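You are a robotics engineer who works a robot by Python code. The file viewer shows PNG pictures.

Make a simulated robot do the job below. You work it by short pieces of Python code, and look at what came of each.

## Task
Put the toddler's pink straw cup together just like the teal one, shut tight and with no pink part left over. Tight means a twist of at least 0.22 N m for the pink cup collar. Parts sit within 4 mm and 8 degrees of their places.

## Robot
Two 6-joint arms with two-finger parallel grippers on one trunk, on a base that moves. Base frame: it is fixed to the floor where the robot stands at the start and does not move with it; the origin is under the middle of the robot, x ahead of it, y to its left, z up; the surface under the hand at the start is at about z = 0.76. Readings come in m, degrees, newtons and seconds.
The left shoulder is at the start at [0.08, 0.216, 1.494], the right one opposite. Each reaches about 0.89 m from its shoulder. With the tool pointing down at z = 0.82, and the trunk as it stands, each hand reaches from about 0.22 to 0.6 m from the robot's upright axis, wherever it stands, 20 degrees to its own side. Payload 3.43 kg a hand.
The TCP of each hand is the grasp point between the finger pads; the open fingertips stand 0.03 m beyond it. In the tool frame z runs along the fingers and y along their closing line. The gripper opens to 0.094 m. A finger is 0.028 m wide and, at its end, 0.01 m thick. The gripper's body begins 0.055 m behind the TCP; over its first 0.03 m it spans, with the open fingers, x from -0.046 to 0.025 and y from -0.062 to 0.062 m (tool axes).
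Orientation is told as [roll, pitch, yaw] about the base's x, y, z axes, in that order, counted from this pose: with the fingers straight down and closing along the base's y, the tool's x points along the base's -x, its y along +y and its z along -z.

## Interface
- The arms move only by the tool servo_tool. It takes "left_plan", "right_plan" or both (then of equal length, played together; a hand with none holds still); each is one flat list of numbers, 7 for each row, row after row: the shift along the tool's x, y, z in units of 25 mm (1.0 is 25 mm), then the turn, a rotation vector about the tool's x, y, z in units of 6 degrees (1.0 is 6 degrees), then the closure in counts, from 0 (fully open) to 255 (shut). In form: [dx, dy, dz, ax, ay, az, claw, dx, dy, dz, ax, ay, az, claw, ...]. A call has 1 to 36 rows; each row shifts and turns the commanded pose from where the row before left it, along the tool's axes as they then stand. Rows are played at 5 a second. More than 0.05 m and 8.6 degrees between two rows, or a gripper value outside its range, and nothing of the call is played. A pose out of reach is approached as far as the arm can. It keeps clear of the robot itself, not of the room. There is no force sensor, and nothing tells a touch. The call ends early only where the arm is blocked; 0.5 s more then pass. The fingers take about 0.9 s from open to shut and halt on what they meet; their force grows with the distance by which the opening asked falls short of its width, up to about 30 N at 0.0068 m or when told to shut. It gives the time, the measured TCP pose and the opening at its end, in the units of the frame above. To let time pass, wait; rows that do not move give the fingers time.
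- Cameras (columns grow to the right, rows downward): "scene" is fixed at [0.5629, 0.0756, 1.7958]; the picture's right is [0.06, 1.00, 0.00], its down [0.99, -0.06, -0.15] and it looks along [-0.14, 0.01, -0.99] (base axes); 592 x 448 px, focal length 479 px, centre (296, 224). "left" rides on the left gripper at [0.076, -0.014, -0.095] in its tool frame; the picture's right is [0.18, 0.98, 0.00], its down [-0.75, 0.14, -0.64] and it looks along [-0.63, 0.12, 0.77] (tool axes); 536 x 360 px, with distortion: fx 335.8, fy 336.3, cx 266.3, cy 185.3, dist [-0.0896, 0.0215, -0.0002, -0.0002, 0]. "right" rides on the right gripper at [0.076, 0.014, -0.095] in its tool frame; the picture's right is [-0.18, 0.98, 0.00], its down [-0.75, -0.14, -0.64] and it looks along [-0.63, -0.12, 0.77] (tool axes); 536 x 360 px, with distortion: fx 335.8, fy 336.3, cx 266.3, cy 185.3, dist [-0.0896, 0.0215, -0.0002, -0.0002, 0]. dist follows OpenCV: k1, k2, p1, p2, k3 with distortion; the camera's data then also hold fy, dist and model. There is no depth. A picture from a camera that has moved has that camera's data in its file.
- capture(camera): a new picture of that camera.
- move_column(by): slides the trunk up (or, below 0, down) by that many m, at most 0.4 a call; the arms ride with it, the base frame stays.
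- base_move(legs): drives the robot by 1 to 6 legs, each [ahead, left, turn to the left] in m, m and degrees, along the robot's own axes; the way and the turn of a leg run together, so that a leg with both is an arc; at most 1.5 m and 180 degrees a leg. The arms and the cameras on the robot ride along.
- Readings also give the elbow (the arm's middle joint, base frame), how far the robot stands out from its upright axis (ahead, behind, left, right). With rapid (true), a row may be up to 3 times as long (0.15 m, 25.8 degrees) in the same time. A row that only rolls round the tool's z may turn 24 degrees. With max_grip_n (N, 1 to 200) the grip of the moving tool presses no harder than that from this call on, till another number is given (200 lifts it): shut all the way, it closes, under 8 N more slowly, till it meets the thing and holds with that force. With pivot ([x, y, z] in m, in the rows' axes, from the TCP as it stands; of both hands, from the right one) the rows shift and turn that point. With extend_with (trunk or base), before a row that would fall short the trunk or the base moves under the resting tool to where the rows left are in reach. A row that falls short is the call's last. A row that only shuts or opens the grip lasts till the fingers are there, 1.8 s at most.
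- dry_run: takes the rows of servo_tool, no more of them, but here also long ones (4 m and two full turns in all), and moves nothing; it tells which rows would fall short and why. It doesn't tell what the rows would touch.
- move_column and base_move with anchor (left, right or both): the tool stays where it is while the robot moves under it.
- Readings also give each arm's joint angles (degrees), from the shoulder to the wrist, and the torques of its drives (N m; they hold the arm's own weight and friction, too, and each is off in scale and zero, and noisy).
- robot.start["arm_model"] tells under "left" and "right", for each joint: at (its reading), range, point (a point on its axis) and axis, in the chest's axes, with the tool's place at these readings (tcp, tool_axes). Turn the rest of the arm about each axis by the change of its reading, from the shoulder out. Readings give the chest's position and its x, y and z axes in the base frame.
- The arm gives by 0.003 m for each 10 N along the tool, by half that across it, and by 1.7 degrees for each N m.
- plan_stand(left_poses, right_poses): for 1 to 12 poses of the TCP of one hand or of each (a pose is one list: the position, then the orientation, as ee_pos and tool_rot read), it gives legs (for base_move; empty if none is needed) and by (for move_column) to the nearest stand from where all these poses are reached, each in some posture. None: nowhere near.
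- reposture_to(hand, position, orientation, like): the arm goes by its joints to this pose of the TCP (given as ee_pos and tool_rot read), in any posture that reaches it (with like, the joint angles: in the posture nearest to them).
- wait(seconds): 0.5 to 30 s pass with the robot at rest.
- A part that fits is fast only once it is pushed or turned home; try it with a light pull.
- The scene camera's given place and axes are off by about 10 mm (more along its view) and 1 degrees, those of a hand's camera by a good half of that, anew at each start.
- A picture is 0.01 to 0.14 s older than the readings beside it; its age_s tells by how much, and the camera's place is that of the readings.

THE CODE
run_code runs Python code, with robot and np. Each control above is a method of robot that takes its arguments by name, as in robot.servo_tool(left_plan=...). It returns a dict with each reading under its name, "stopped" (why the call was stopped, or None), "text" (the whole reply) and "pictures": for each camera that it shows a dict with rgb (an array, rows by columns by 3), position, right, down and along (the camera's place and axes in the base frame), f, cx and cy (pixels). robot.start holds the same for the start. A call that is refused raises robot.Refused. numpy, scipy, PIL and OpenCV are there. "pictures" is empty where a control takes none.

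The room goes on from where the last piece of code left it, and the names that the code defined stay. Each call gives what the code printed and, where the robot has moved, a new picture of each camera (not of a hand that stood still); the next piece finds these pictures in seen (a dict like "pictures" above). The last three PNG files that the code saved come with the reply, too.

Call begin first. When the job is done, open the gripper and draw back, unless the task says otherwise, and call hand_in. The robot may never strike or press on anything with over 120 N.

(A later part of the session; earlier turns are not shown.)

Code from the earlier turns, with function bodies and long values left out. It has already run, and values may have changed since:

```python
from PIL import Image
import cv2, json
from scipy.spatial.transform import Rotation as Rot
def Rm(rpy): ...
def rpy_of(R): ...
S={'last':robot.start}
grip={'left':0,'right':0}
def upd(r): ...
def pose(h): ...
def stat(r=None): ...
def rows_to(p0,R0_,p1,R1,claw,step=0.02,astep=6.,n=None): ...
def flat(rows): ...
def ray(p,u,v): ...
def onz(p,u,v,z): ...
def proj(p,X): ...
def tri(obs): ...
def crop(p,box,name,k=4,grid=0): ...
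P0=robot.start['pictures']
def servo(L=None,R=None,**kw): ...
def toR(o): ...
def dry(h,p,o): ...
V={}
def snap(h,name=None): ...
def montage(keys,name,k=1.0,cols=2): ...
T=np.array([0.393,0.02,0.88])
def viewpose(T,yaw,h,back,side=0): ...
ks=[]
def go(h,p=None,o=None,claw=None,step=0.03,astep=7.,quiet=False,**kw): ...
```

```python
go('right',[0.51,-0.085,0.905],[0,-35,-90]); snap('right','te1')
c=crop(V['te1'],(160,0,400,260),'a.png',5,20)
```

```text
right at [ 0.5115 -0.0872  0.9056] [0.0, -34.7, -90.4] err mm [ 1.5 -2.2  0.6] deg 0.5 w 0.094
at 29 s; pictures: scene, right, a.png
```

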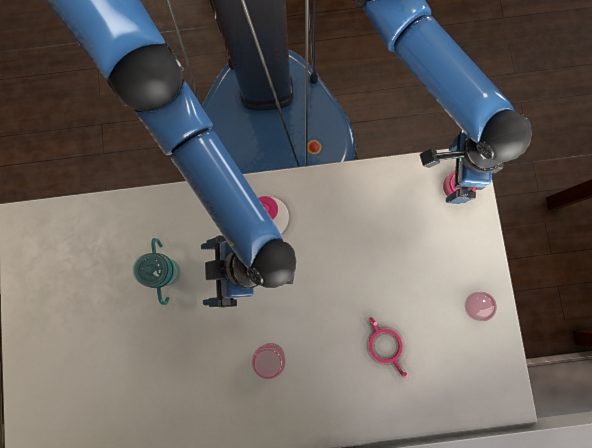

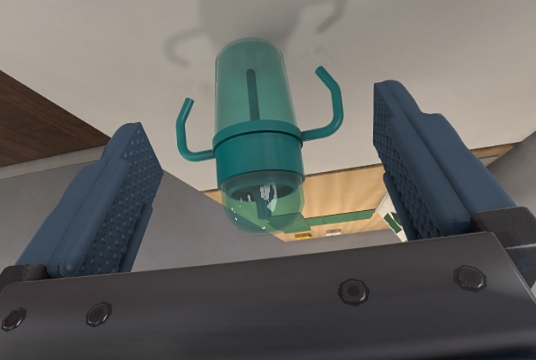

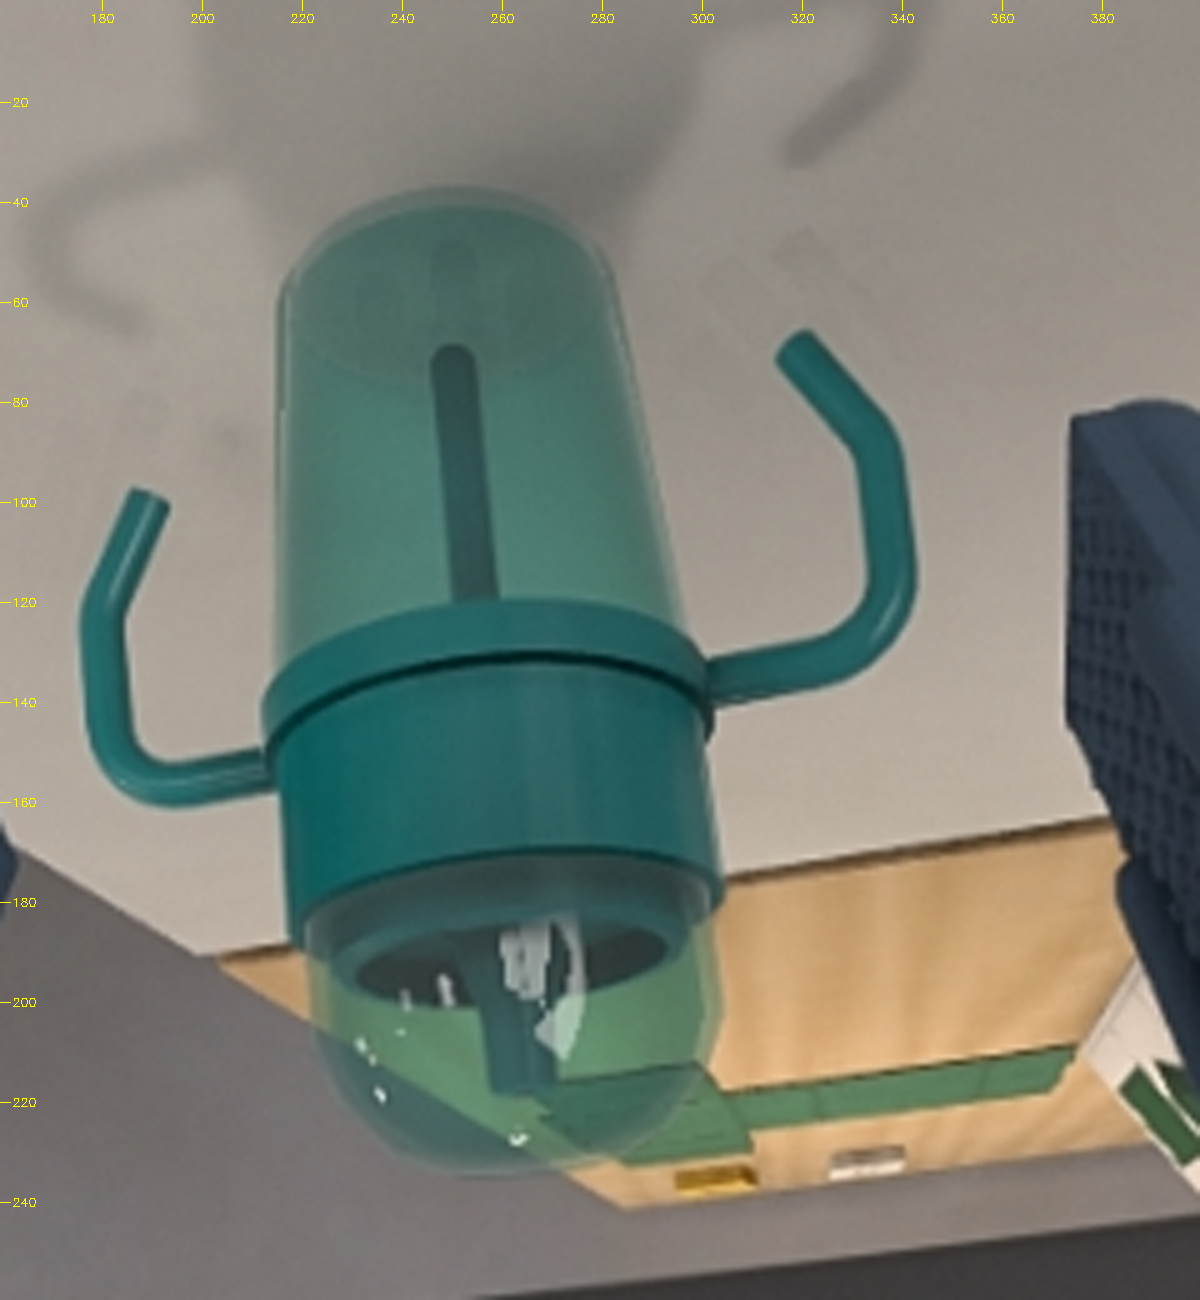

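```python
from scipy.optimize import least_squares
from scipy import ndimage as ndi
def pinkness(rgb):
    f=rgb.astype(float); return (f[...,0]-f[...,1])/(f[...,0]+f[...,1]+10)
def rg(rgb):
    f=rgb.astype(float); return f[...,0]-f[...,1]
def blob(p,uv,th=0.25):
    m=ndi.binary_fill_holes(pinkness(p['rgb'])>th); lab,n=ndi.label(m)
    return lab==lab[int(uv[1]),int(uv[0])]
def subcontour(img,mask,k=4):
    # outline at half level of img, upsampled
    inn=np.median(img[mask&~ndi.binary_erosion(mask,iterations=4)&ndi.binary_erosion(mask,iterations=2)])
    out=np.median(img[ndi.binary_dilation(mask,iterations=5)&~ndi.binary_dilation(mask,iterations=3)])
    big=cv2.resize(img,None,fx=k,fy=k,interpolation=cv2.INTER_LINEAR)
    mb=cv2.resize(ndi.binary_dilation(mask,iterations=3).astype(np.uint8),None,fx=k,fy=k,interpolation=cv2.INTER_NEAREST)>0
    m=ndi.binary_fill_holes((big>(inn+out)/2)&mb)
    cs,_=cv2.findContours(m.astype(np.uint8),cv2.RETR_EXTERNAL,cv2.CHAIN_APPROX_NONE)
    c=max(cs,key=len)[:,0,:].astype(float)
    return (c+.5)/k-.5
man={'r1':(272.3,172.3),'rs0':(253.3,81),'rs1':(282.5,118),'rs2':(249.5,131),'rs3':(251,148),'rs4':(256.5,127),'rs5':(245.5,66.5),'rt0':(217,134),'rt1':(350,146.5),'rt2':(317.5,129.5),'rt3':(240.5,131),'rt4':(266,122.5)}
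def holec(p,uv,r=4):
    R=p['rgb'].astype(float); a=R[...,0]-R[...,1]
    u,v=uv
    for it in range(5):
        yy,xx=np.mgrid[:a.shape[0],:a.shape[1]]
        d=np.hypot(xx-u,yy-v); ring=np.median(a[(d>r-0.5)&(d<r+1)])
        w=np.clip(ring*0.85-a,0,None)*(d<r)
        u,v=(w*xx).sum()/w.sum(),(w*yy).sum()/w.sum()
    return u,v
D={}
for k,uv in man.items():
    p=V[k];h=holec(p,uv); m=blob(p,uv); c=subcontour(rg(p['rgb']),m)
    c=c[np.hypot(*(c-h).T)>14][::12]
    D[k]=(h,c); print(k,np.round(h,1),len(c))
def camfix(p,x):
    C=np.stack([p['right'],p['down'],p['along']],1)
    U,_,Vt=np.linalg.svd(C);C=U@Vt
    q=dict(p);q['position']=np.array(p['position'])+C@x[:3];C2=C@Rot.from_rotvec(x[3:6]).as_matrix()
    q['right'],q['down'],q['along']=C2.T;return q
def rays(p,uv):
    uv=np.atleast_2d(np.array(uv,float))
    if 'dist' in p:
        K=np.array([[p['f'],0,p['cx']],[0,p['fy'],p['cy']],[0,0,1]])
        xy=cv2.undistortPoints(uv[:,None,:],K,np.array(p['dist']))[:,0]
    else: xy=(uv-[p['cx'],p['cy']])/p['f']
    d=p['along']+xy[:,:1]*p['right']+xy[:,1:]*p['down']
    return np.array(p['position']),d/np.linalg.norm(d,axis=1,keepdims=True)
def circres(p,c,C,r,n=np.array([0,0,1.])):
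    o,d=rays(p,c); t=((C-o)@n)/(d@n); X=o+d*t[:,None]
    return (np.linalg.norm(X-C,axis=1)-r)/t*p['f']
def res(x):
    out=[]
    for k,(h,c) in D.items():
        q=camfix(V[k],x); out+=list((proj(q,x[6:9])[0]-h)*2); out+=list(circres(q,c,x[9:12],x[12])*0.4)
    out+=list(x[:3]/0.005*0.3)+list(x[3:6]/0.01*0.3)
    return np.array(out)
x0=np.r_[np.zeros(6),0.393,0.02,0.88,0.393,0.02,0.85,0.026]
f=least_squares(res,x0,loss='soft_l1',x_scale=0.01); x=f.x
print((x[:3]*1000).round(2),np.degrees(x[3:6]).round(2),x[6:].round(4))
for k,(h,c) in D.items():
    q=camfix(V[k],x);print(k,(proj(q,x[6:9])[0]-h).round(2),np.std(circres(q,c,x[9:12],x[12])).round(2),np.mean(circres(q,c,x[9:12],x[12])).round(2))
J=f.jac;print(np.sqrt(np.diag(np.linalg.inv(J.T@J))).round(4))
```

```text
r1 [272.5 172.7] 45
rs0 [253.1  80.6] 95
rs1 [282.1 117.3] 78
rs2 [249.  130.5] 78
rs3 [250.9 147.7] 72
rs4 [256.1 126.8] 73
rs5 [245.2  66.4] 75
rt0 [216.  134.9] 54
rt1 [349.7 146.3] 56
rt2 [316.8 129.2] 72
rt3 [240.4 130.9] 65
rt4 [265.5 122.1] 62
[2.61 0.24 2.64] [-0.43  0.3  -0.56] [0.3892 0.0109 0.8934 0.3893 0.0112 0.8612 0.0271]
r1 [1.41 0.17] 1.07 0.13
rs0 [0.18 0.75] 0.27 -0.35
rs1 [ 0.12 -1.48] 1.09 -0.05
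rs2 [1.32 0.94] 1.16 0.18
rs3 [-1.66 -0.16] 0.99 0.24
rs4 [ 0.22 -0.46] 0.53 0.07
rs5 [-0.97 -0.11] 0.49 -0.26
rt0 [0.25 0.4 ] 1.22 0.51
rt1 [-1.9   0.79] 1.4 -0.48
rt2 [-0.89 -0.24] 0.53 0.01
rt3 [-0.71 -0.9 ] 0.77 -0.05
rt4 [0.55 0.94] 1.03 0.44
[0.0006 0.0007 0.0007 0.003  0.0027 0.0031 0.0002 0.0002 0.0006 0.0001
 0.0001 0.0006 0.0001]
at 29 s; pictures: none, as the robot has not moved
```

```python
def nominal(h):
    s=1 if h=='right' else -1
    al=np.array([-0.631,-0.1184*s,0.7667]);al/=np.linalg.norm(al)
    ri=np.array([-0.1844*s,0.9829,0]);ri-=al*(ri@al);ri/=np.linalg.norm(ri)
    return np.array([0.0757,0.0142*s,-0.095]),np.stack([ri,np.cross(al,ri),al],1)
def blend(p,w):
    t,C=nominal(p['hand']); q=dict(p)
    Ca=np.stack([p['right'],p['down'],p['along']],1);U,_,Vt=np.linalg.svd(Ca);Ca=U@Vt
    Cb=p['tR']@C; q['position']=(1-w)*p['position']+w*(p['tp']+p['tR']@t)
    C2=Ca@Rot.from_rotvec(w*Rot.from_matrix(Ca.T@Cb).as_rotvec()).as_matrix()
    q['right'],q['down'],q['along']=C2.T;return q
def calib(D,w,x0,fix=None):
    W={k:blend(V[k],w) for k in D}
    def res(x):
        out=[]
        for k,(h,c) in D.items():
            q=camfix(W[k],x); out+=list((proj(q,x[6:9])[0]-h)*2); out+=list(circres(q,c,x[9:12],x[12])*0.4)
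        out+=list(x[:3]/0.005*1)+list(x[3:6]/0.01*1)
        if fix is not None: out+=list((x[6:]-fix)/0.0002)
        return np.array(out)
    f=least_squares(res,x0,loss='soft_l1',x_scale=0.01); x=f.x
    e=np.array([proj(camfix(W[k],x),x[6:9])[0]-h for k,(h,c) in D.items()])
    print(w,'cost',round(f.cost,1),'rms',e.std().round(2),(x[:3]*1000).round(2),np.degrees(x[3:6]).round(2),x[6:].round(4))
    return x
for w in(0,0.3,0.5,0.7,1): xx=calib(D,w,x0)
```

```text
0 cost 75.6 rms 0.9 [2.62 0.35 2.62] [-0.4   0.29 -0.52] [0.3892 0.0109 0.8933 0.3893 0.0112 0.8611 0.0271]
0.3 cost 46.4 rms 0.65 [2.46 1.8  3.18] [-0.02  0.32 -0.33] [0.3892 0.0108 0.8938 0.3893 0.0111 0.8613 0.027 ]
0.5 cost 37.1 rms 0.57 [2.49 2.75 3.6 ] [ 0.25  0.31 -0.24] [0.3892 0.0107 0.8941 0.3892 0.0111 0.8614 0.0269]
0.7 cost 37.3 rms 0.58 [2.63 3.68 3.94] [ 0.51  0.28 -0.16] [0.3891 0.0107 0.8944 0.3892 0.011  0.8614 0.0269]
1 cost 54.3 rms 0.77 [2.68 5.2  4.24] [0.91 0.24 0.04] [0.3891 0.0106 0.8948 0.3891 0.0109 0.8615 0.0269]
at 29 s; pictures: none, as the robot has not moved
```

```python
CAL={'right':calib(D,0.55,x0)[:6],'left':np.zeros(6)}
def cam(k):
    p=V[k] if isinstance(k,str) else k
    return camfix(blend(p,0.55),CAL[p['hand']])
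go('right',[0.51,-0.06,0.99],[0,-20,-70])
go('right',[0.55,0.0,0.97],[0,-15,0]); snap('right','cu0')
go('right',[0.58,0.01,0.90],[0,-30,0]); snap('right','cu1')
go('left',[0.42,0.43,0.93],[0,0,30])
go('left',[0.54,0.45,0.86],[0,-25,0]); snap('left','do0')
crop(V['cu1'],(160,0,400,260),'a.png',5,20)
crop(V['do0'],(160,0,400,260),'b.png',5,20)
```

```text
0.55 cost 36.3 rms 0.56 [2.52 2.98 3.69] [ 0.31  0.31 -0.22] [0.3892 0.0107 0.8942 0.3892 0.011  0.8614 0.0269]
right at [ 0.5081 -0.0596  0.99  ] [0.2, -20.2, -69.4] err mm [-1.9  0.4  0. ] deg 0.72 w 0.094
right at [5.499e-01 6.000e-04 9.689e-01] [0.2, -14.8, -0.2] err mm [-0.1  0.6 -1.1] deg 0.32 w 0.094
right at [0.5809 0.0088 0.9   ] [0.1, -29.8, -0.1] err mm [ 0.9 -1.2  0. ] deg 0.22 w 0.094
left at [0.4205 0.4301 0.9299] [0.0, -0.1, 30.3] err mm [ 0.5  0.1 -0.1] deg 0.32 w 0.0937
left at [0.5407 0.4485 0.8602] [0.0, -25.1, 0.0] err mm [ 0.7 -1.5  0.2] deg 0.1 w 0.0937
at 37 s; pictures: scene, right, left, a.png, b.png
```

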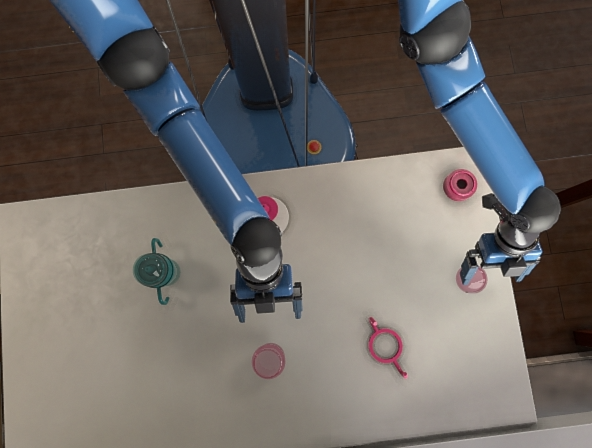

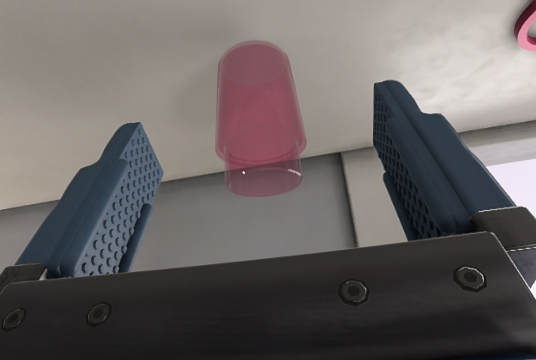

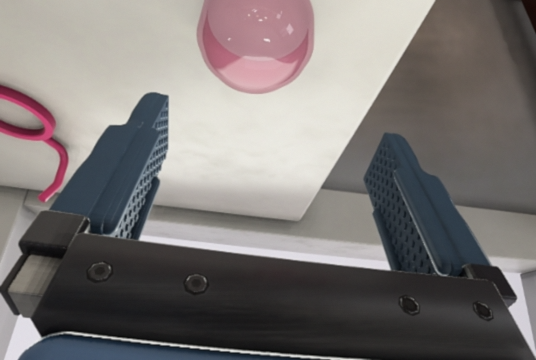

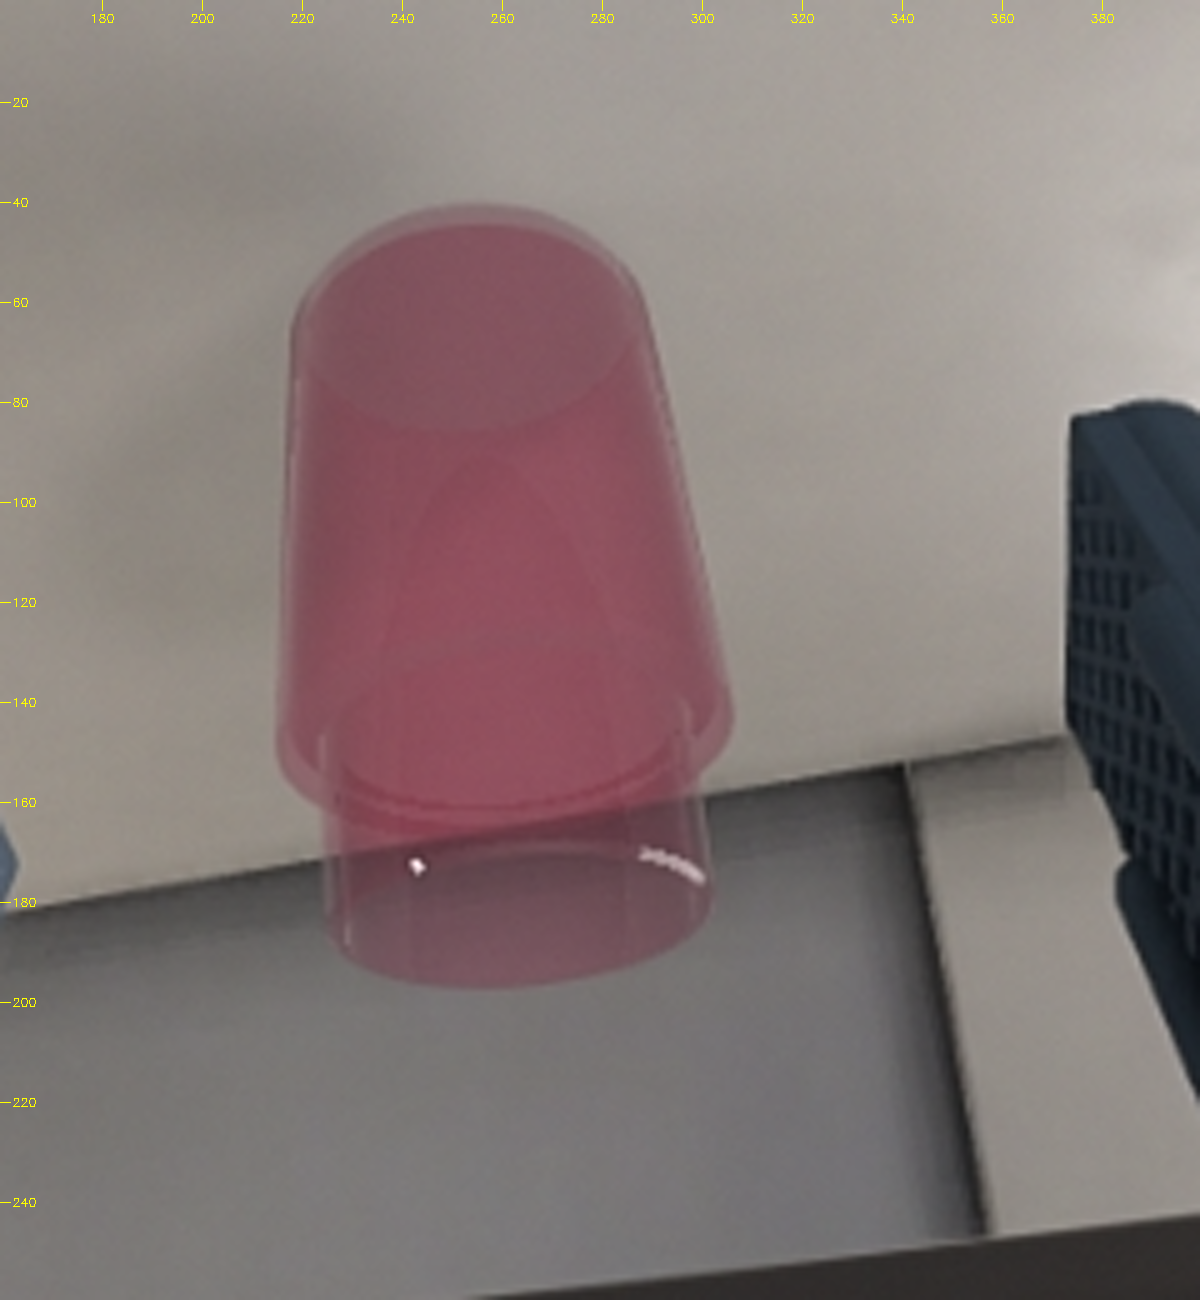

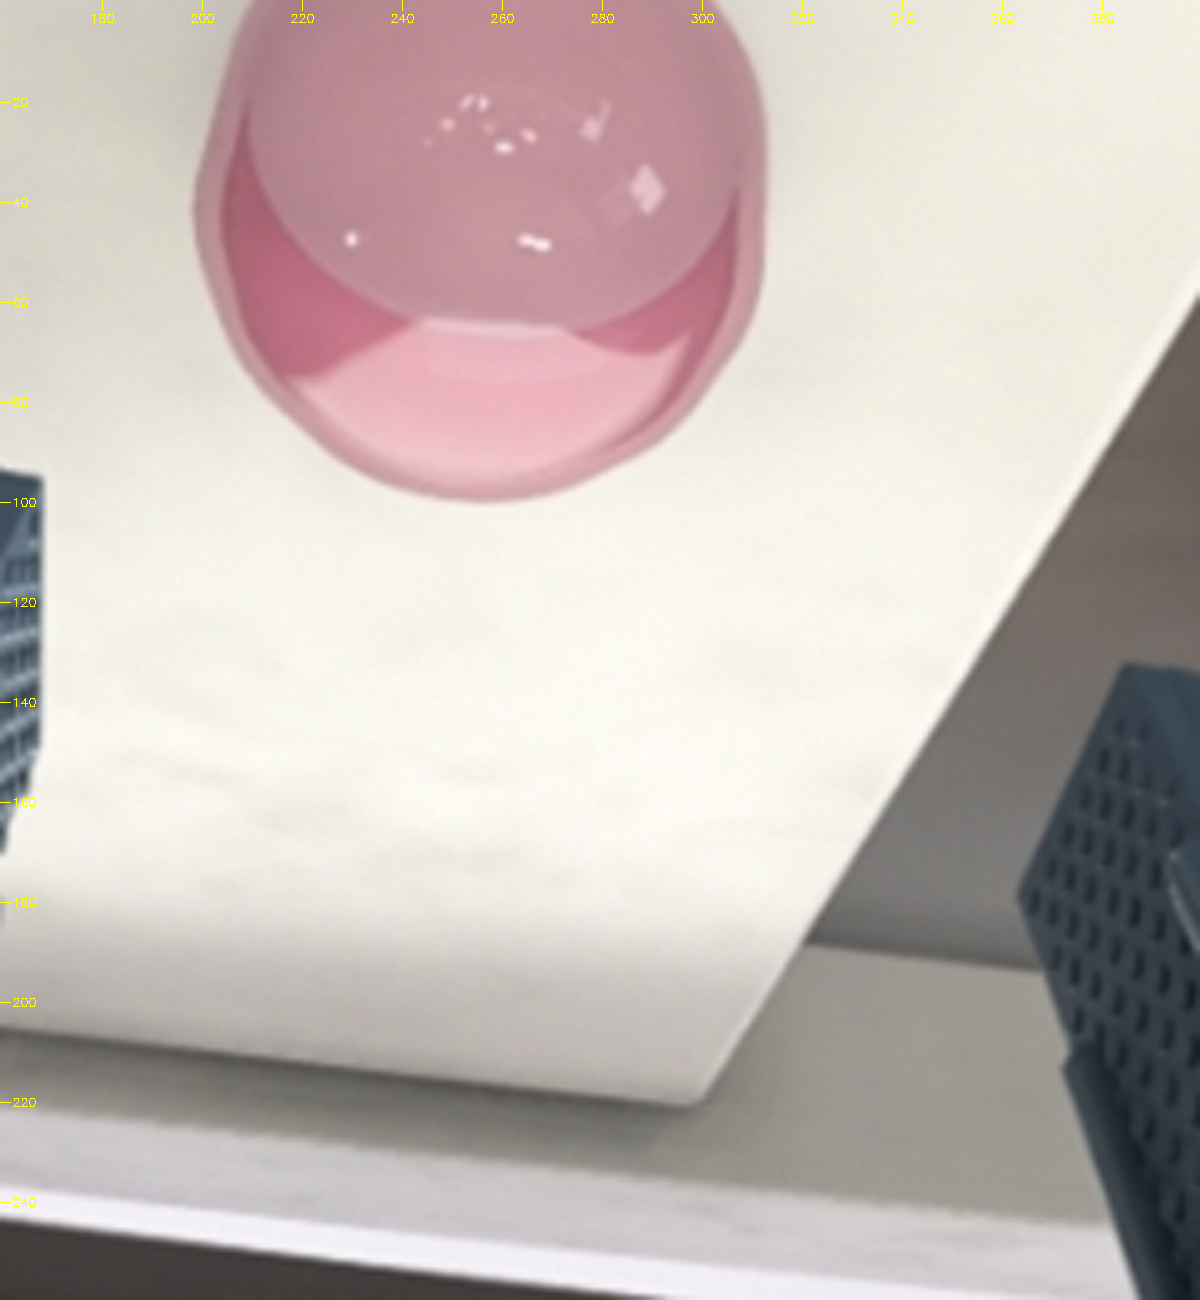

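```python
print(onz(V['do0'],258,22,0.76), onz(P0['left'],239,138,0.76))
go('left',[0.50,0.44,0.93],[0,-15,0]); snap('left','do1')
go('left',[0.46,0.43,0.88],[0,-20,0]); snap('left','do2')
snap('scene','s2')
a=crop(V['s1'],(340,140,540,400),None,3);b=crop(V['s2'],(340,140,540,400),None,3)
Image.fromarray(np.hstack([a,b])).save('a.png')
crop(V['do2'],(160,0,400,200),'b.png',5,20)
```

```text
[0.55719329 0.43654563 0.76      ] [0.61021993 0.44880247 0.76      ]
left at [0.4982 0.4401 0.9308] [-0.1, -14.9, -0.3] err mm [-1.8  0.1  0.8] deg 0.35 w 0.0937
left at [0.461  0.4292 0.8801] [0.0, -20.1, 0.1] err mm [ 1.  -0.8  0.1] deg 0.14 w 0.0937
at 40 s; pictures: scene, left, a.png, b.png
```

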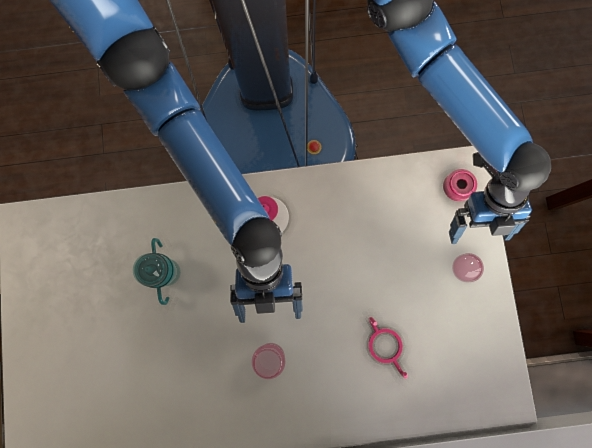

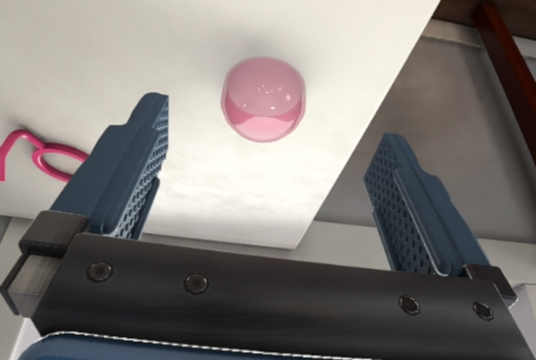

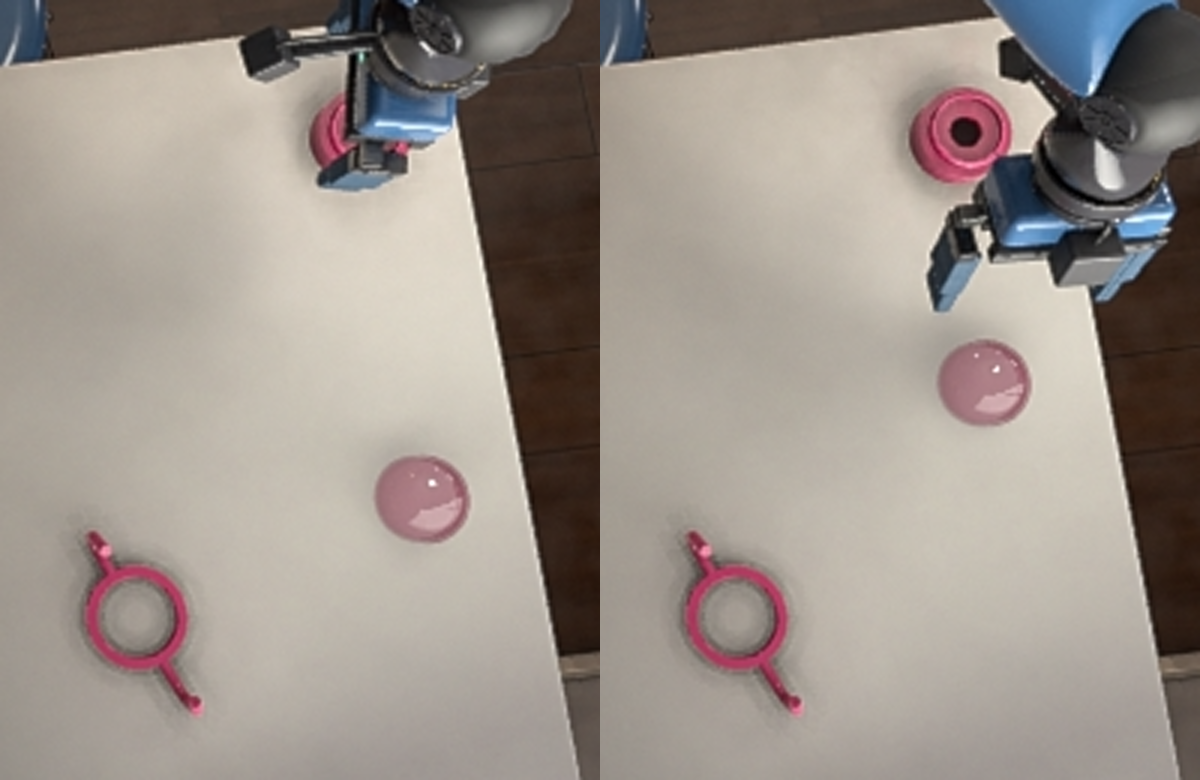

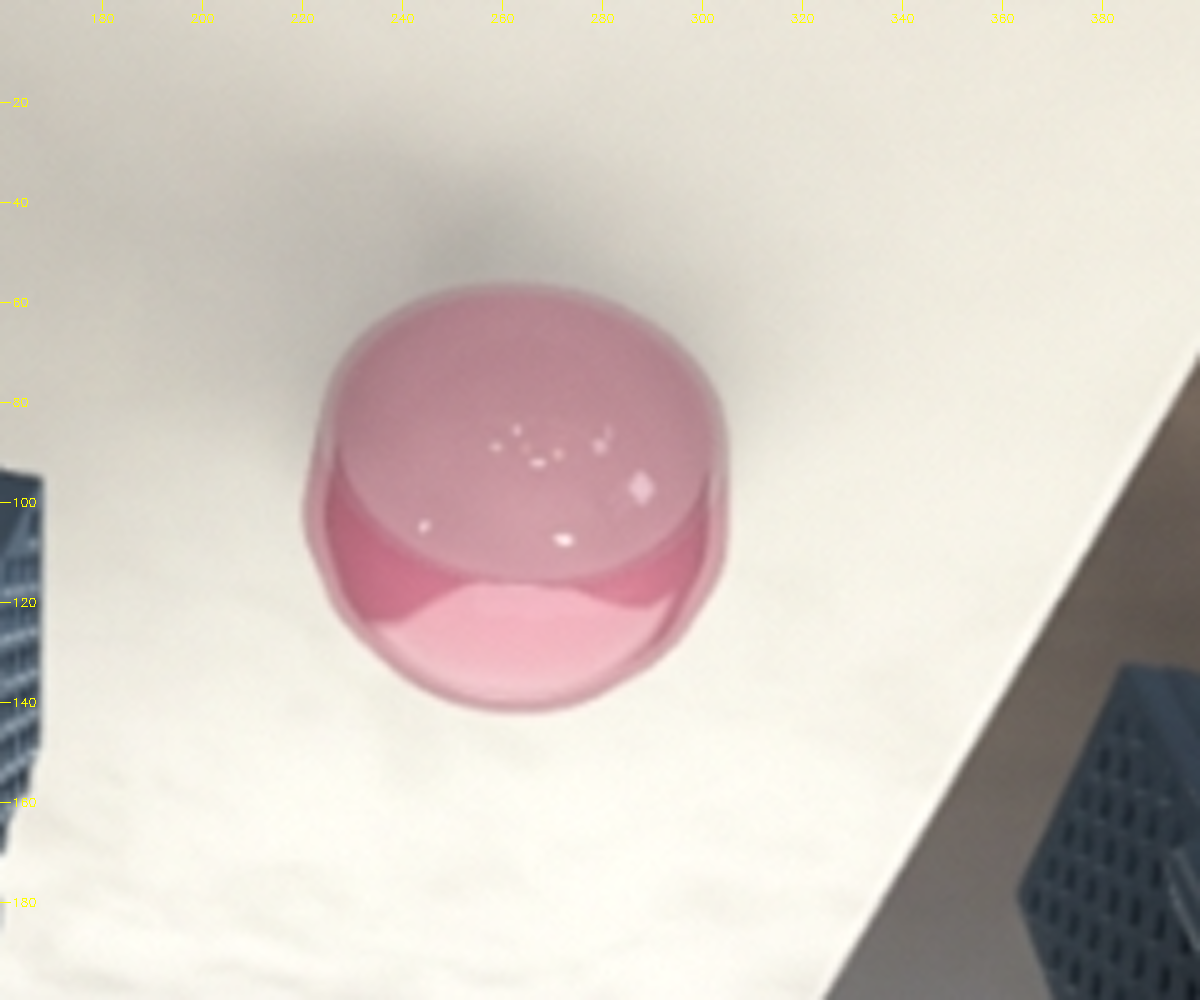

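```python
def cen(p,uv,th=0.08):
    m=blob(p,uv,th); return np.round(ndi.center_of_mass(m)[::-1],1),m.sum()
print(cen(V['s2'],(468,267)))
upd(robot.wait(seconds=3)); snap('scene','s3'); print(cen(V['s3'],(468,267)))
```

```text
(array([467.8, 267.3]), np.int64(693))
(array([467.8, 267.3]), np.int64(695))
at 43 s; pictures: scene
```

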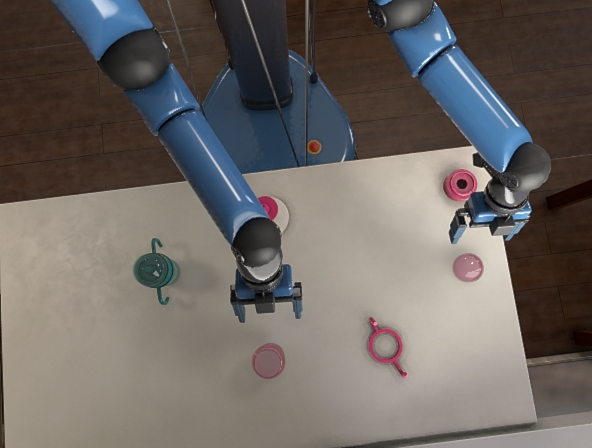

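```python
go('right',[0.58,-0.03,0.95],[0,-20,25]); snap('right','cu2')
go('right',[0.50,-0.08,1.04],[0,-10,10])
go('right',[0.40,-0.30,1.05],[0,0,0])
go('left',[0.44,0.30,0.99],[0,0,-20])
T=np.array([0.3892,0.0107,0.894])
kl=[]
for i,(yaw,hh,back,side,rp) in enumerate([(-70,0.09,0.08,0,(0,-10)),(-70,0.06,0.02,0,(0,0)),(-120,0.07,0.03,0.0,(0,0)),(-20,0.06,0.02,0.02,(0,0)),(40,0.06,0.03,-0.02,(0,0)),(90,0.07,0.02,0,(0,0)),(0,0.10,0.05,0.0,(15,0)),(0,0.08,0.05,0.03,(-15,0)),(-80,0.06,0.07,0,(0,-25))]):
    r=go('left',viewpose(T,yaw,hh,back,side),[*rp,yaw],astep=8)
    snap('left',f'ls{i}');kl.append(f'ls{i}')
montage(kl,'a.png',1.0,3)
```

```text
right at [ 0.5793 -0.0293  0.9496] [-0.4, -20.4, 25.1] err mm [-0.7  0.7 -0.4] deg 0.55 w 0.094
right at [ 0.4989 -0.0796  1.0409] [0.1, -9.8, 10.3] err mm [-1.1  0.4  0.9] deg 0.39 w 0.094
right at [ 0.4336 -0.23    1.0465] [0.2, -3.4, 3.0] err mm [33.6 70.  -3.5] deg 4.54 w 0.094
TEXT: ['right hand out of reach, approached as far as the arm can: row 7 (row 7: joint 5 at its end (1 is at the shoulder); short by 0.025 m and 2.0 degrees)', "right joints allow a turn about the tool's z of: [170.0, -160.0]"]
Traceback (most recent call last):
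  File "code16", line 4, in <module>
    go('right',[0.40,-0.30,1.05],[0,0,0])
    ~~^^^^^^^^^^^^^^^^^^^^^^^^^^^^^^^^^^^
  File "code9", line 16, in go
    raise RuntimeError('move fell short')
RuntimeError: move fell short
at 47 s; pictures: scene, right
```

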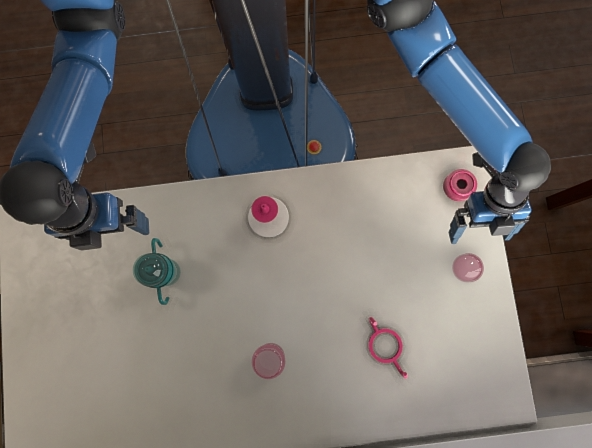

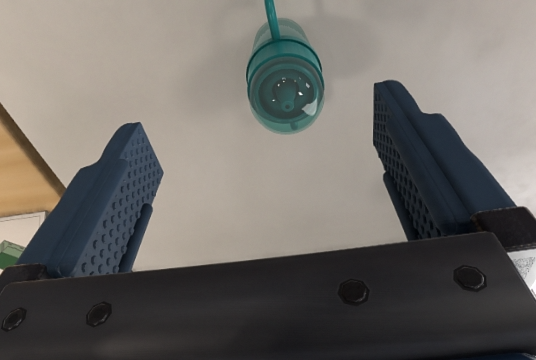

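```python
snap('right','te2')
go('left',[0.44,0.30,0.99],[0,0,-20])
T=np.array([0.3892,0.0107,0.894])
kl=[]
for i,(yaw,hh,back,side,rp) in enumerate([(-70,0.09,0.08,0,(0,-10)),(-70,0.06,0.02,0,(0,0)),(-120,0.07,0.03,0.0,(0,0)),(-20,0.06,0.02,0.02,(0,0)),(40,0.06,0.03,-0.02,(0,0)),(90,0.07,0.02,0,(0,0)),(0,0.07,0.04,0.0,(10,0)),(0,0.08,0.05,0.03,(-15,0)),(-80,0.06,0.07,0,(0,-25))]):
    r=go('left',viewpose(T,yaw,hh,back,side),[*rp,yaw],astep=8)
    snap('left',f'ls{i}');kl.append(f'ls{i}')
montage(kl,'a.png',1.0,3)
```

```text
left at [0.4396 0.3005 0.9881] [0.3, 0.2, -20.0] err mm [-0.4  0.5 -1.9] deg 0.36 w 0.0937
left at [0.3623 0.087  0.9853] [-0.3, -10.4, -70.1] err mm [0.5 1.1 1.3] deg 0.52 w 0.0937
left at [0.3828 0.0298 0.9537] [0.3, 0.3, -70.1] err mm [ 0.4  0.3 -0.3] deg 0.44 w 0.0937
left at [0.4037 0.0371 0.9642] [0.1, 0.0, -119.8] err mm [-0.5  0.4  0.2] deg 0.22 w 0.0937
left at [0.378  0.0353 0.9534] [-0.1, 0.0, -19.7] err mm [ 0.8 -1.  -0.6] deg 0.32 w 0.0937
left at [ 0.3785 -0.0235  0.9543] [0.0, 0.0, 40.0] err mm [-0.6  0.4  0.3] deg 0.0 w 0.0937
left at [ 0.389  -0.0096  0.9649] [0.0, 0.1, 89.9] err mm [-0.2 -0.3  0.9] deg 0.14 w 0.0937
left at [0.3485 0.0117 0.9647] [9.8, 0.0, -0.6] err mm [-0.7  1.   0.7] deg 0.63 w 0.0937
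left at [0.3375 0.039  0.9747] [-14.7, -0.2, 0.4] err mm [-1.7 -1.7  0.7] deg 0.54 w 0.0937
left at [0.3793 0.0792 0.9542] [-0.1, -25.0, -79.8] err mm [ 2.3 -0.4  0.2] deg 0.18 w 0.0937
at 67 s; pictures: scene, left, a.png
```

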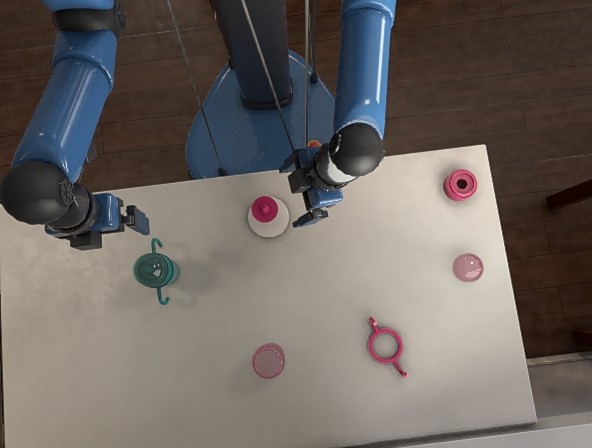

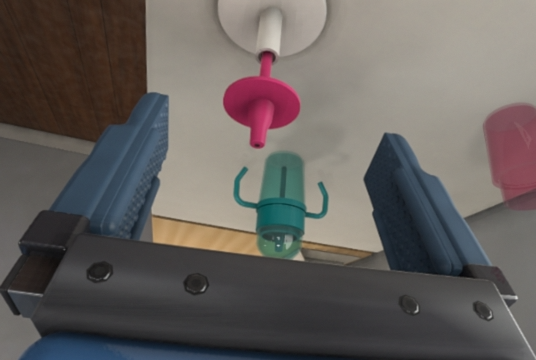

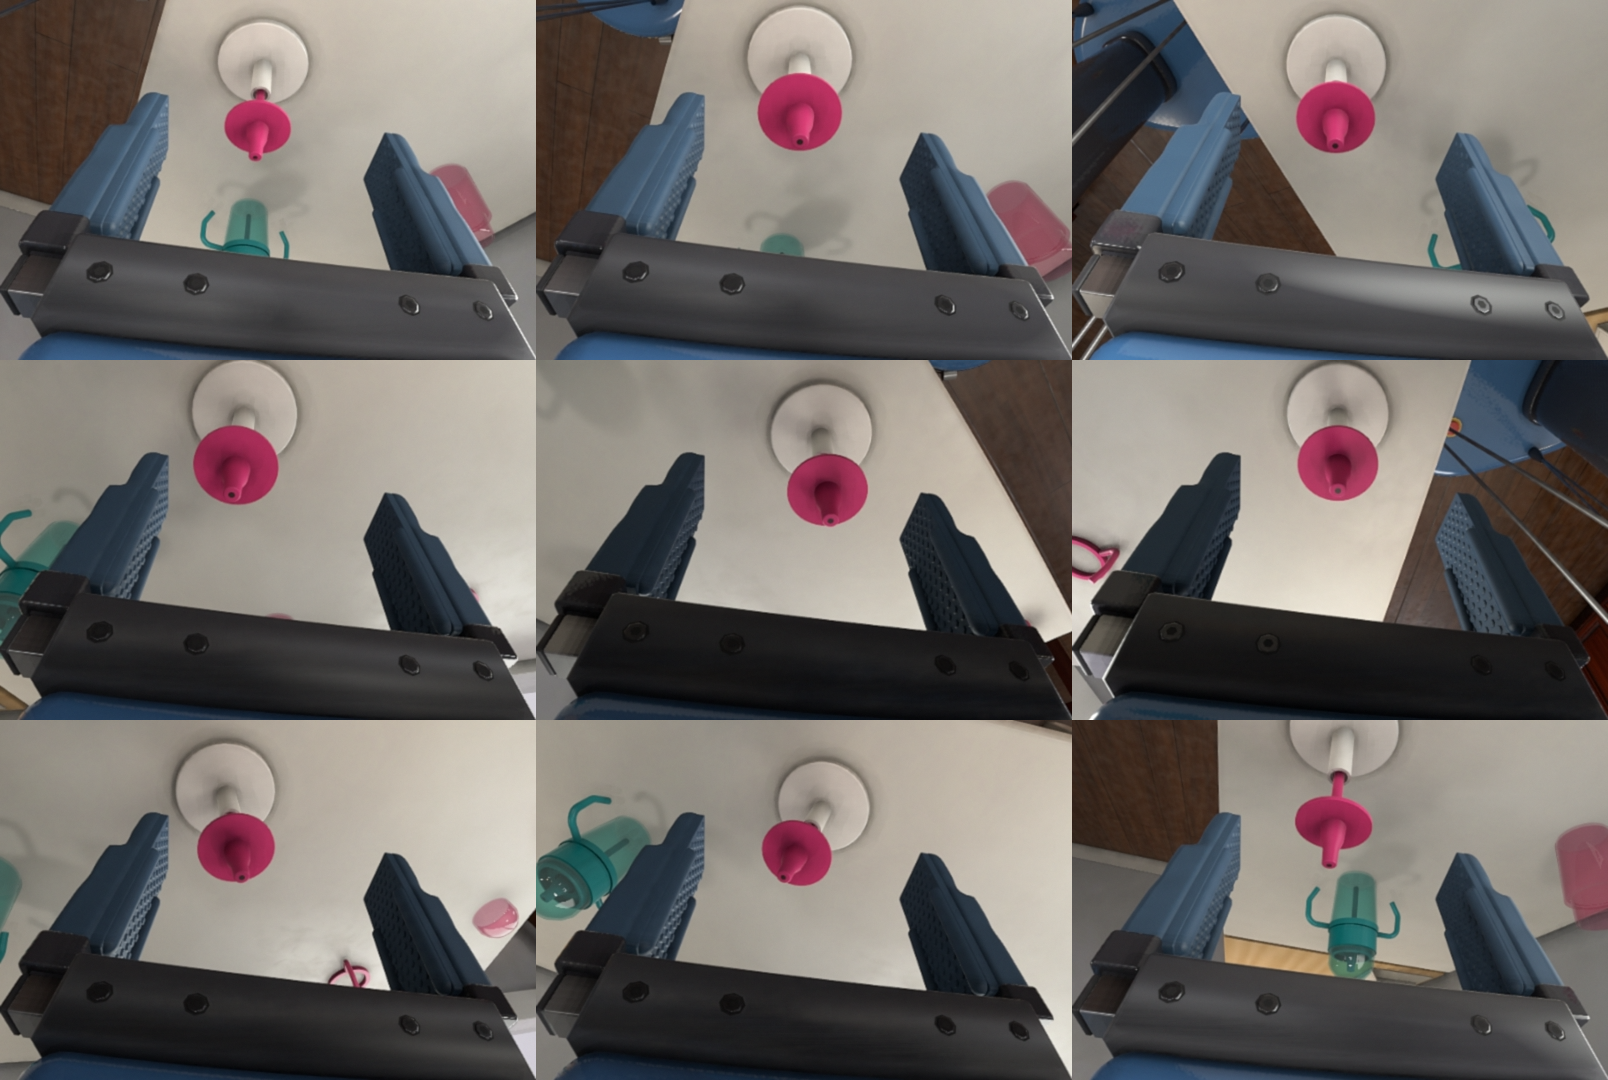

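```python
manl={'ls0':(255.5,156),'ls1':(263.5,142),'ls2':(263,146),'ls3':(231,134.5),'ls4':(294,160.5),'ls5':(266,130.5),'ls6':(241,157.5),'ls7':(247.5,157.5),'ls8':(258.5,145)}
DL={}
for k,uv in manl.items():
    p=V[k];h=holec(p,uv,3.5); m=blob(p,uv); c=subcontour(rg(p['rgb']),m)
    c=c[np.hypot(*(c-h).T)>14][::12]
    if k in('ls0','ls8'): c=c[np.abs(c[:,0]-h[0]-4)>14]
    DL[k]=(h,c)
def silres(p,c,xy,prof,n=12):
    # prof: list of (z,r); convex silhouette signed distance (px approx)
    o,d=rays(p,c);best=np.full(len(d),1e9)
    for (z0,r0),(z1,r1) in zip(prof[:-1],prof[1:]):
        for s in np.linspace(0,1,n):
            z=z0+s*(z1-z0);r=r0+s*(r1-r0);t=(z-o[2])/d[:,2];X=o+d*t[:,None]
            rad=X[:,:2]-xy;nr=np.linalg.norm(rad,axis=1);u=rad/nr[:,None]
            tang=np.stack([-u[:,1],u[:,0],0*nr],1);nn=np.cross(tang,d);nn/=np.linalg.norm(nn,axis=1,keepdims=True)
            sc=np.abs(nn[:,0]*u[:,0]+nn[:,1]*u[:,1])
            best=np.minimum(best,(nr-r)*sc/np.abs(t)*p['f'])
    return best
a=crop(V['rs0'],(120,105,180,185),None,8,10);b=crop(V['rs0'],(350,70,410,150),None,8,10)
c=crop(V['ls5'],(135,80,195,160),None,8,10);d=crop(V['ls5'],(350,115,410,195),None,8,10)
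Image.fromarray(np.vstack([np.hstack([a,b]),np.hstack([c,d])])).save('a.png')
crop(V['ls8'],(200,0,340,160),'b.png',6,10)
```

```text
at 67 s; pictures: a.png, b.png
```

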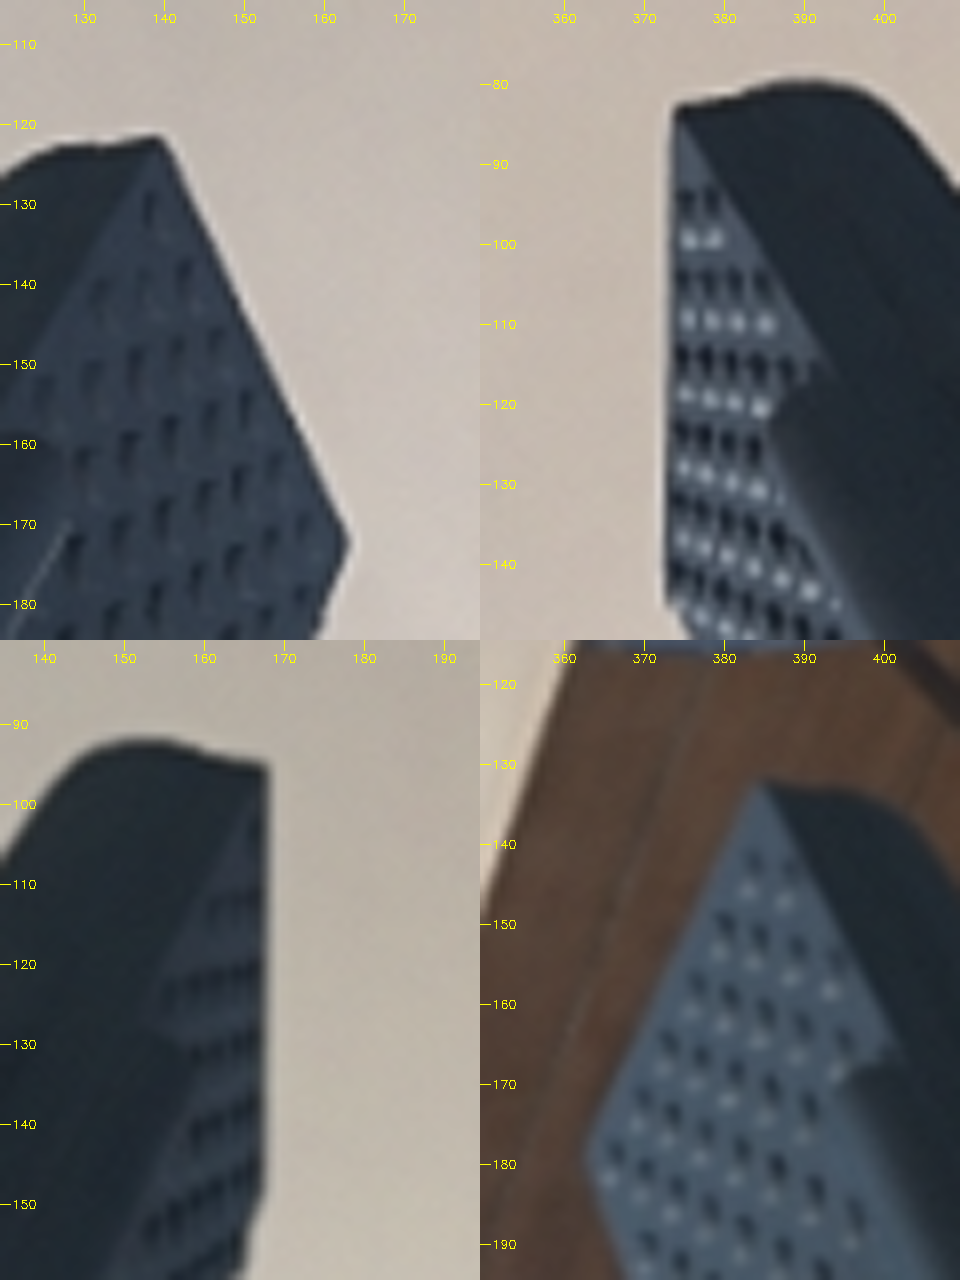

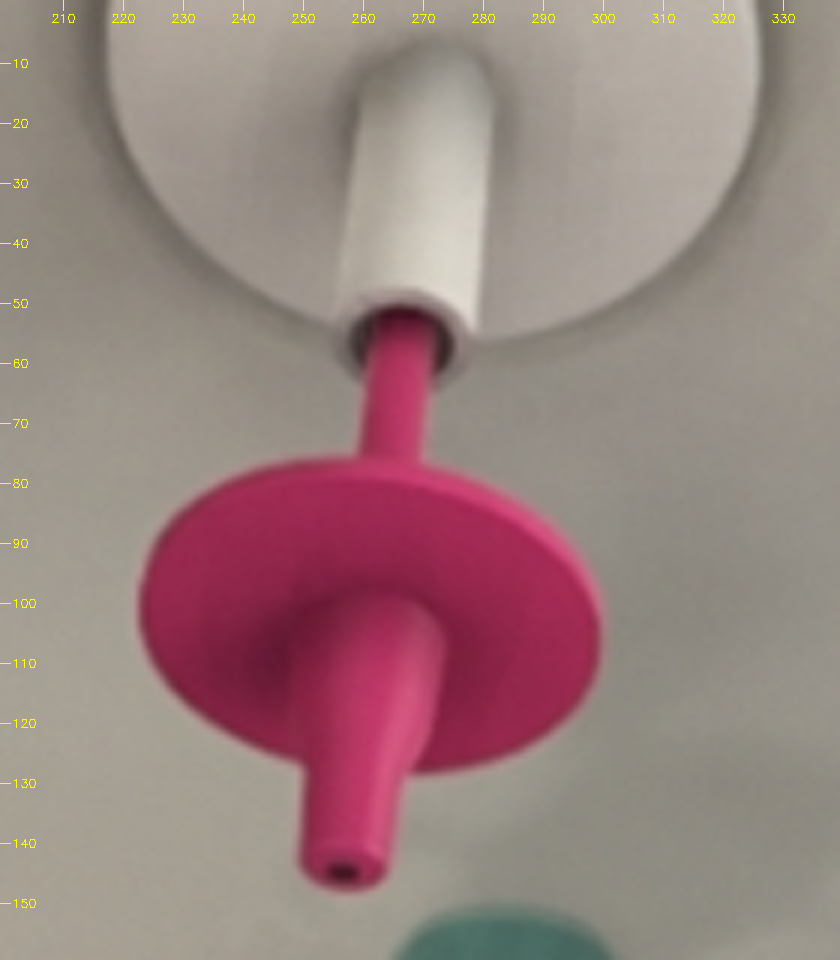

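```python
FT={'right':[((1,-1),(139.7,121.3)),((-1,-1),(163.3,172.5)),((1,1),(373.6,82.5)),((-1,1),(372.6,144.5))],
    'left':[((1,-1),(168.1,95.0)),((-1,-1),(167.6,149)),((1,1),(384.5,131.8)),((-1,1),(362.3,179))]}
def toolcam(h,cal=None):
    t,C=nominal(h); p=dict(V['rs0' if h=='right' else 'ls0']); p['position']=t;p['right'],p['down'],p['along']=C.T
    return camfix(p,CAL[h] if cal is None else cal)
W={k:blend(V[k],0.55) for k in list(D)+list(DL)}
def res(x,pr=False):
    out=[]
    for hand,DD,cal in(('right',D,x[:6]),('left',DL,x[6:12])):
        for k,(h,c) in DD.items():
            q=camfix(W[k],cal); e=proj(q,x[12:15])[0]-h; out+=list(e*1.5)
            s=silres(q,c,x[15:17],[(x[17],x[18]),(x[17]-0.003,x[18])],2); out+=list(s*0.3)
            if pr: print(k,e.round(2),s.mean().round(2),s.std().round(2))
        q=toolcam(hand,cal)
        for (sx,sy),uv in FT[hand]:
            e=proj(q,[sx*x[19],sy*x[20],x[21]])[0]-uv; out+=list(e*2)
            if pr: print(hand,e.round(2))
        out+=list(cal[:3]/0.005)+list(cal[3:6]/0.01)
    return np.array(out)
x0=np.r_[CAL['right'],np.zeros(6),0.3892,0.0107,0.894,0.3892,0.011,0.862,0.027,0.014,0.047,0.03]
f=least_squares(res,x0,loss='soft_l1',x_scale=0.01);x=f.x;res(x,True)
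print((x[:3]*1000).round(2),np.degrees(x[3:6]).round(2),(x[6:9]*1000).round(2),np.degrees(x[9:12]).round(2),x[12:].round(4))
CAL={'right':x[:6].copy(),'left':x[6:12].copy()}
```

```text
r1 [0.32 0.61] 0.03 0.4
rs0 [-0.39  0.18] -0.05 0.23
rs1 [ 0.59 -0.88] -0.05 0.62
rs2 [0.1  0.04] 0.04 0.27
rs3 [-0.53  0.4 ] 0.11 0.33
rs4 [0.22 0.4 ] 0.18 0.36
rs5 [-0.77 -0.58] 0.03 0.43
rt0 [ 0.4  -0.45] -0.01 0.62
rt1 [-1.23  0.14] -0.63 1.05
rt2 [-0.35  0.23] 0.13 0.26
rt3 [ 0.7  -1.37] -0.18 1.01
rt4 [-0.54  0.98] 0.3 0.78
right [-0.03 -0.03]
right [0.11 0.44]
right [0.13 0.25]
right [-0.01 -1.81]
ls0 [ 0.85 -6.18] -0.01 0.32
ls1 [0.49 0.02] 0.08 0.33
ls2 [0.61 0.38] 0.04 0.45
ls3 [ 0.61 -0.33] -0.14 0.42
ls4 [0.75 0.35] -0.1 0.5
ls5 [-1.09  0.94] -0.0 0.9
ls6 [-0.48  0.03] -0.15 0.49
ls7 [0.14 0.04] 0.03 0.22
ls8 [-4.41 -8.36] 0.68 2.93
left [-0.08 -0.25]
left [-0.06  0.36]
left [-0.35 -0.02]
left [-0.02 -0.05]
[2.93 3.28 2.94] [ 0.18  0.23 -0.5 ] [-3.81  1.43 -8.01] [0.28 0.11 0.02] [0.3892 0.0106 0.8955 0.3892 0.0108 0.8641 0.0265 0.0137 0.0476 0.0275]
at 67 s; pictures: none, as the robot has not moved
```

```python
DL['ls8']=(np.array([256.6,144.9]),DL['ls8'][1]); DL['ls0']=(np.array([255.4,156.3]),DL['ls0'][1])
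c=DL['ls8'][1]; DL['ls8']=(DL['ls8'][0],c[c[:,1]>78])
f=least_squares(res,x,loss='soft_l1',x_scale=0.01);x=f.x
print((x[:3]*1000).round(2),np.degrees(x[3:6]).round(2),(x[6:9]*1000).round(2),np.degrees(x[9:12]).round(2),x[12:].round(4),f.cost)
CAL={'right':x[:6].copy(),'left':x[6:12].copy()}
STRAW=x[12:19].copy()
def circ(xy,z,r,n=90):
    a=np.linspace(0,2*np.pi,n);return np.stack([xy[0]+r*np.cos(a),xy[1]+r*np.sin(a),z+0*a],1)
def overlay(p,curves,box,name=None,k=5,grid=20):
    c=crop(p,box,None,k,grid).copy()
    for X in curves:
        uv=(proj(p,X)-box[:2]+.5)*k
        for u,v in uv:
            if abs(u)<1e4 and abs(v)<1e4: cv2.circle(c,(int(u),int(v)),1,(0,255,0),-1)
    if name: Image.fromarray(c).save(name)
    return c
cs={}
for k in('cu0','cu1','cu2'):
    q=cam(k);uv=proj(q,[0.685,0.005,0.8])[0];m=blob(q,uv,0.12);cs[k]=subcontour(pinkness(q['rgb']),m)[::8]
def cupres(y):
    out=[]
    for k,c in cs.items():
        q=cam(k)
        s=np.minimum(silres(q,c,y[:2],[(y[2],y[3]),(y[4],y[5])],30),silres(q,c,y[:2],[(y[4],y[7]),(y[6],y[7])],12))
        out+=list(s)
    return np.array(out)
f=least_squares(cupres,[0.685,0.005,0.76,0.029,0.845,0.032,0.868,0.026],loss='soft_l1',f_scale=0.5,x_scale=0.01);y=f.x;print(y.round(4),np.median(np.abs(f.fun)))
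CUP=y.copy()
ims=[overlay(cam(k),[circ(y[:2],y[2],y[3]),circ(y[:2],y[4],y[5]),circ(y[:2],y[6],y[7])],(190,20,350,240),None,4) for k in cs]
Image.fromarray(np.hstack(ims)).save('a.png')
```

```text
[2.93 2.94 3.09] [ 0.11  0.24 -0.5 ] [-3.71  0.84 -7.93] [0.13 0.07 0.01] [0.3892 0.0106 0.8952 0.3892 0.0108 0.864  0.0265 0.0138 0.0476 0.0278] 47.07690258260726
[ 0.6851 -0.0022  0.7668  0.0279  0.8381  0.0322  0.8655  0.0253] 0.3156680021481667
at 67 s; pictures: a.png
```

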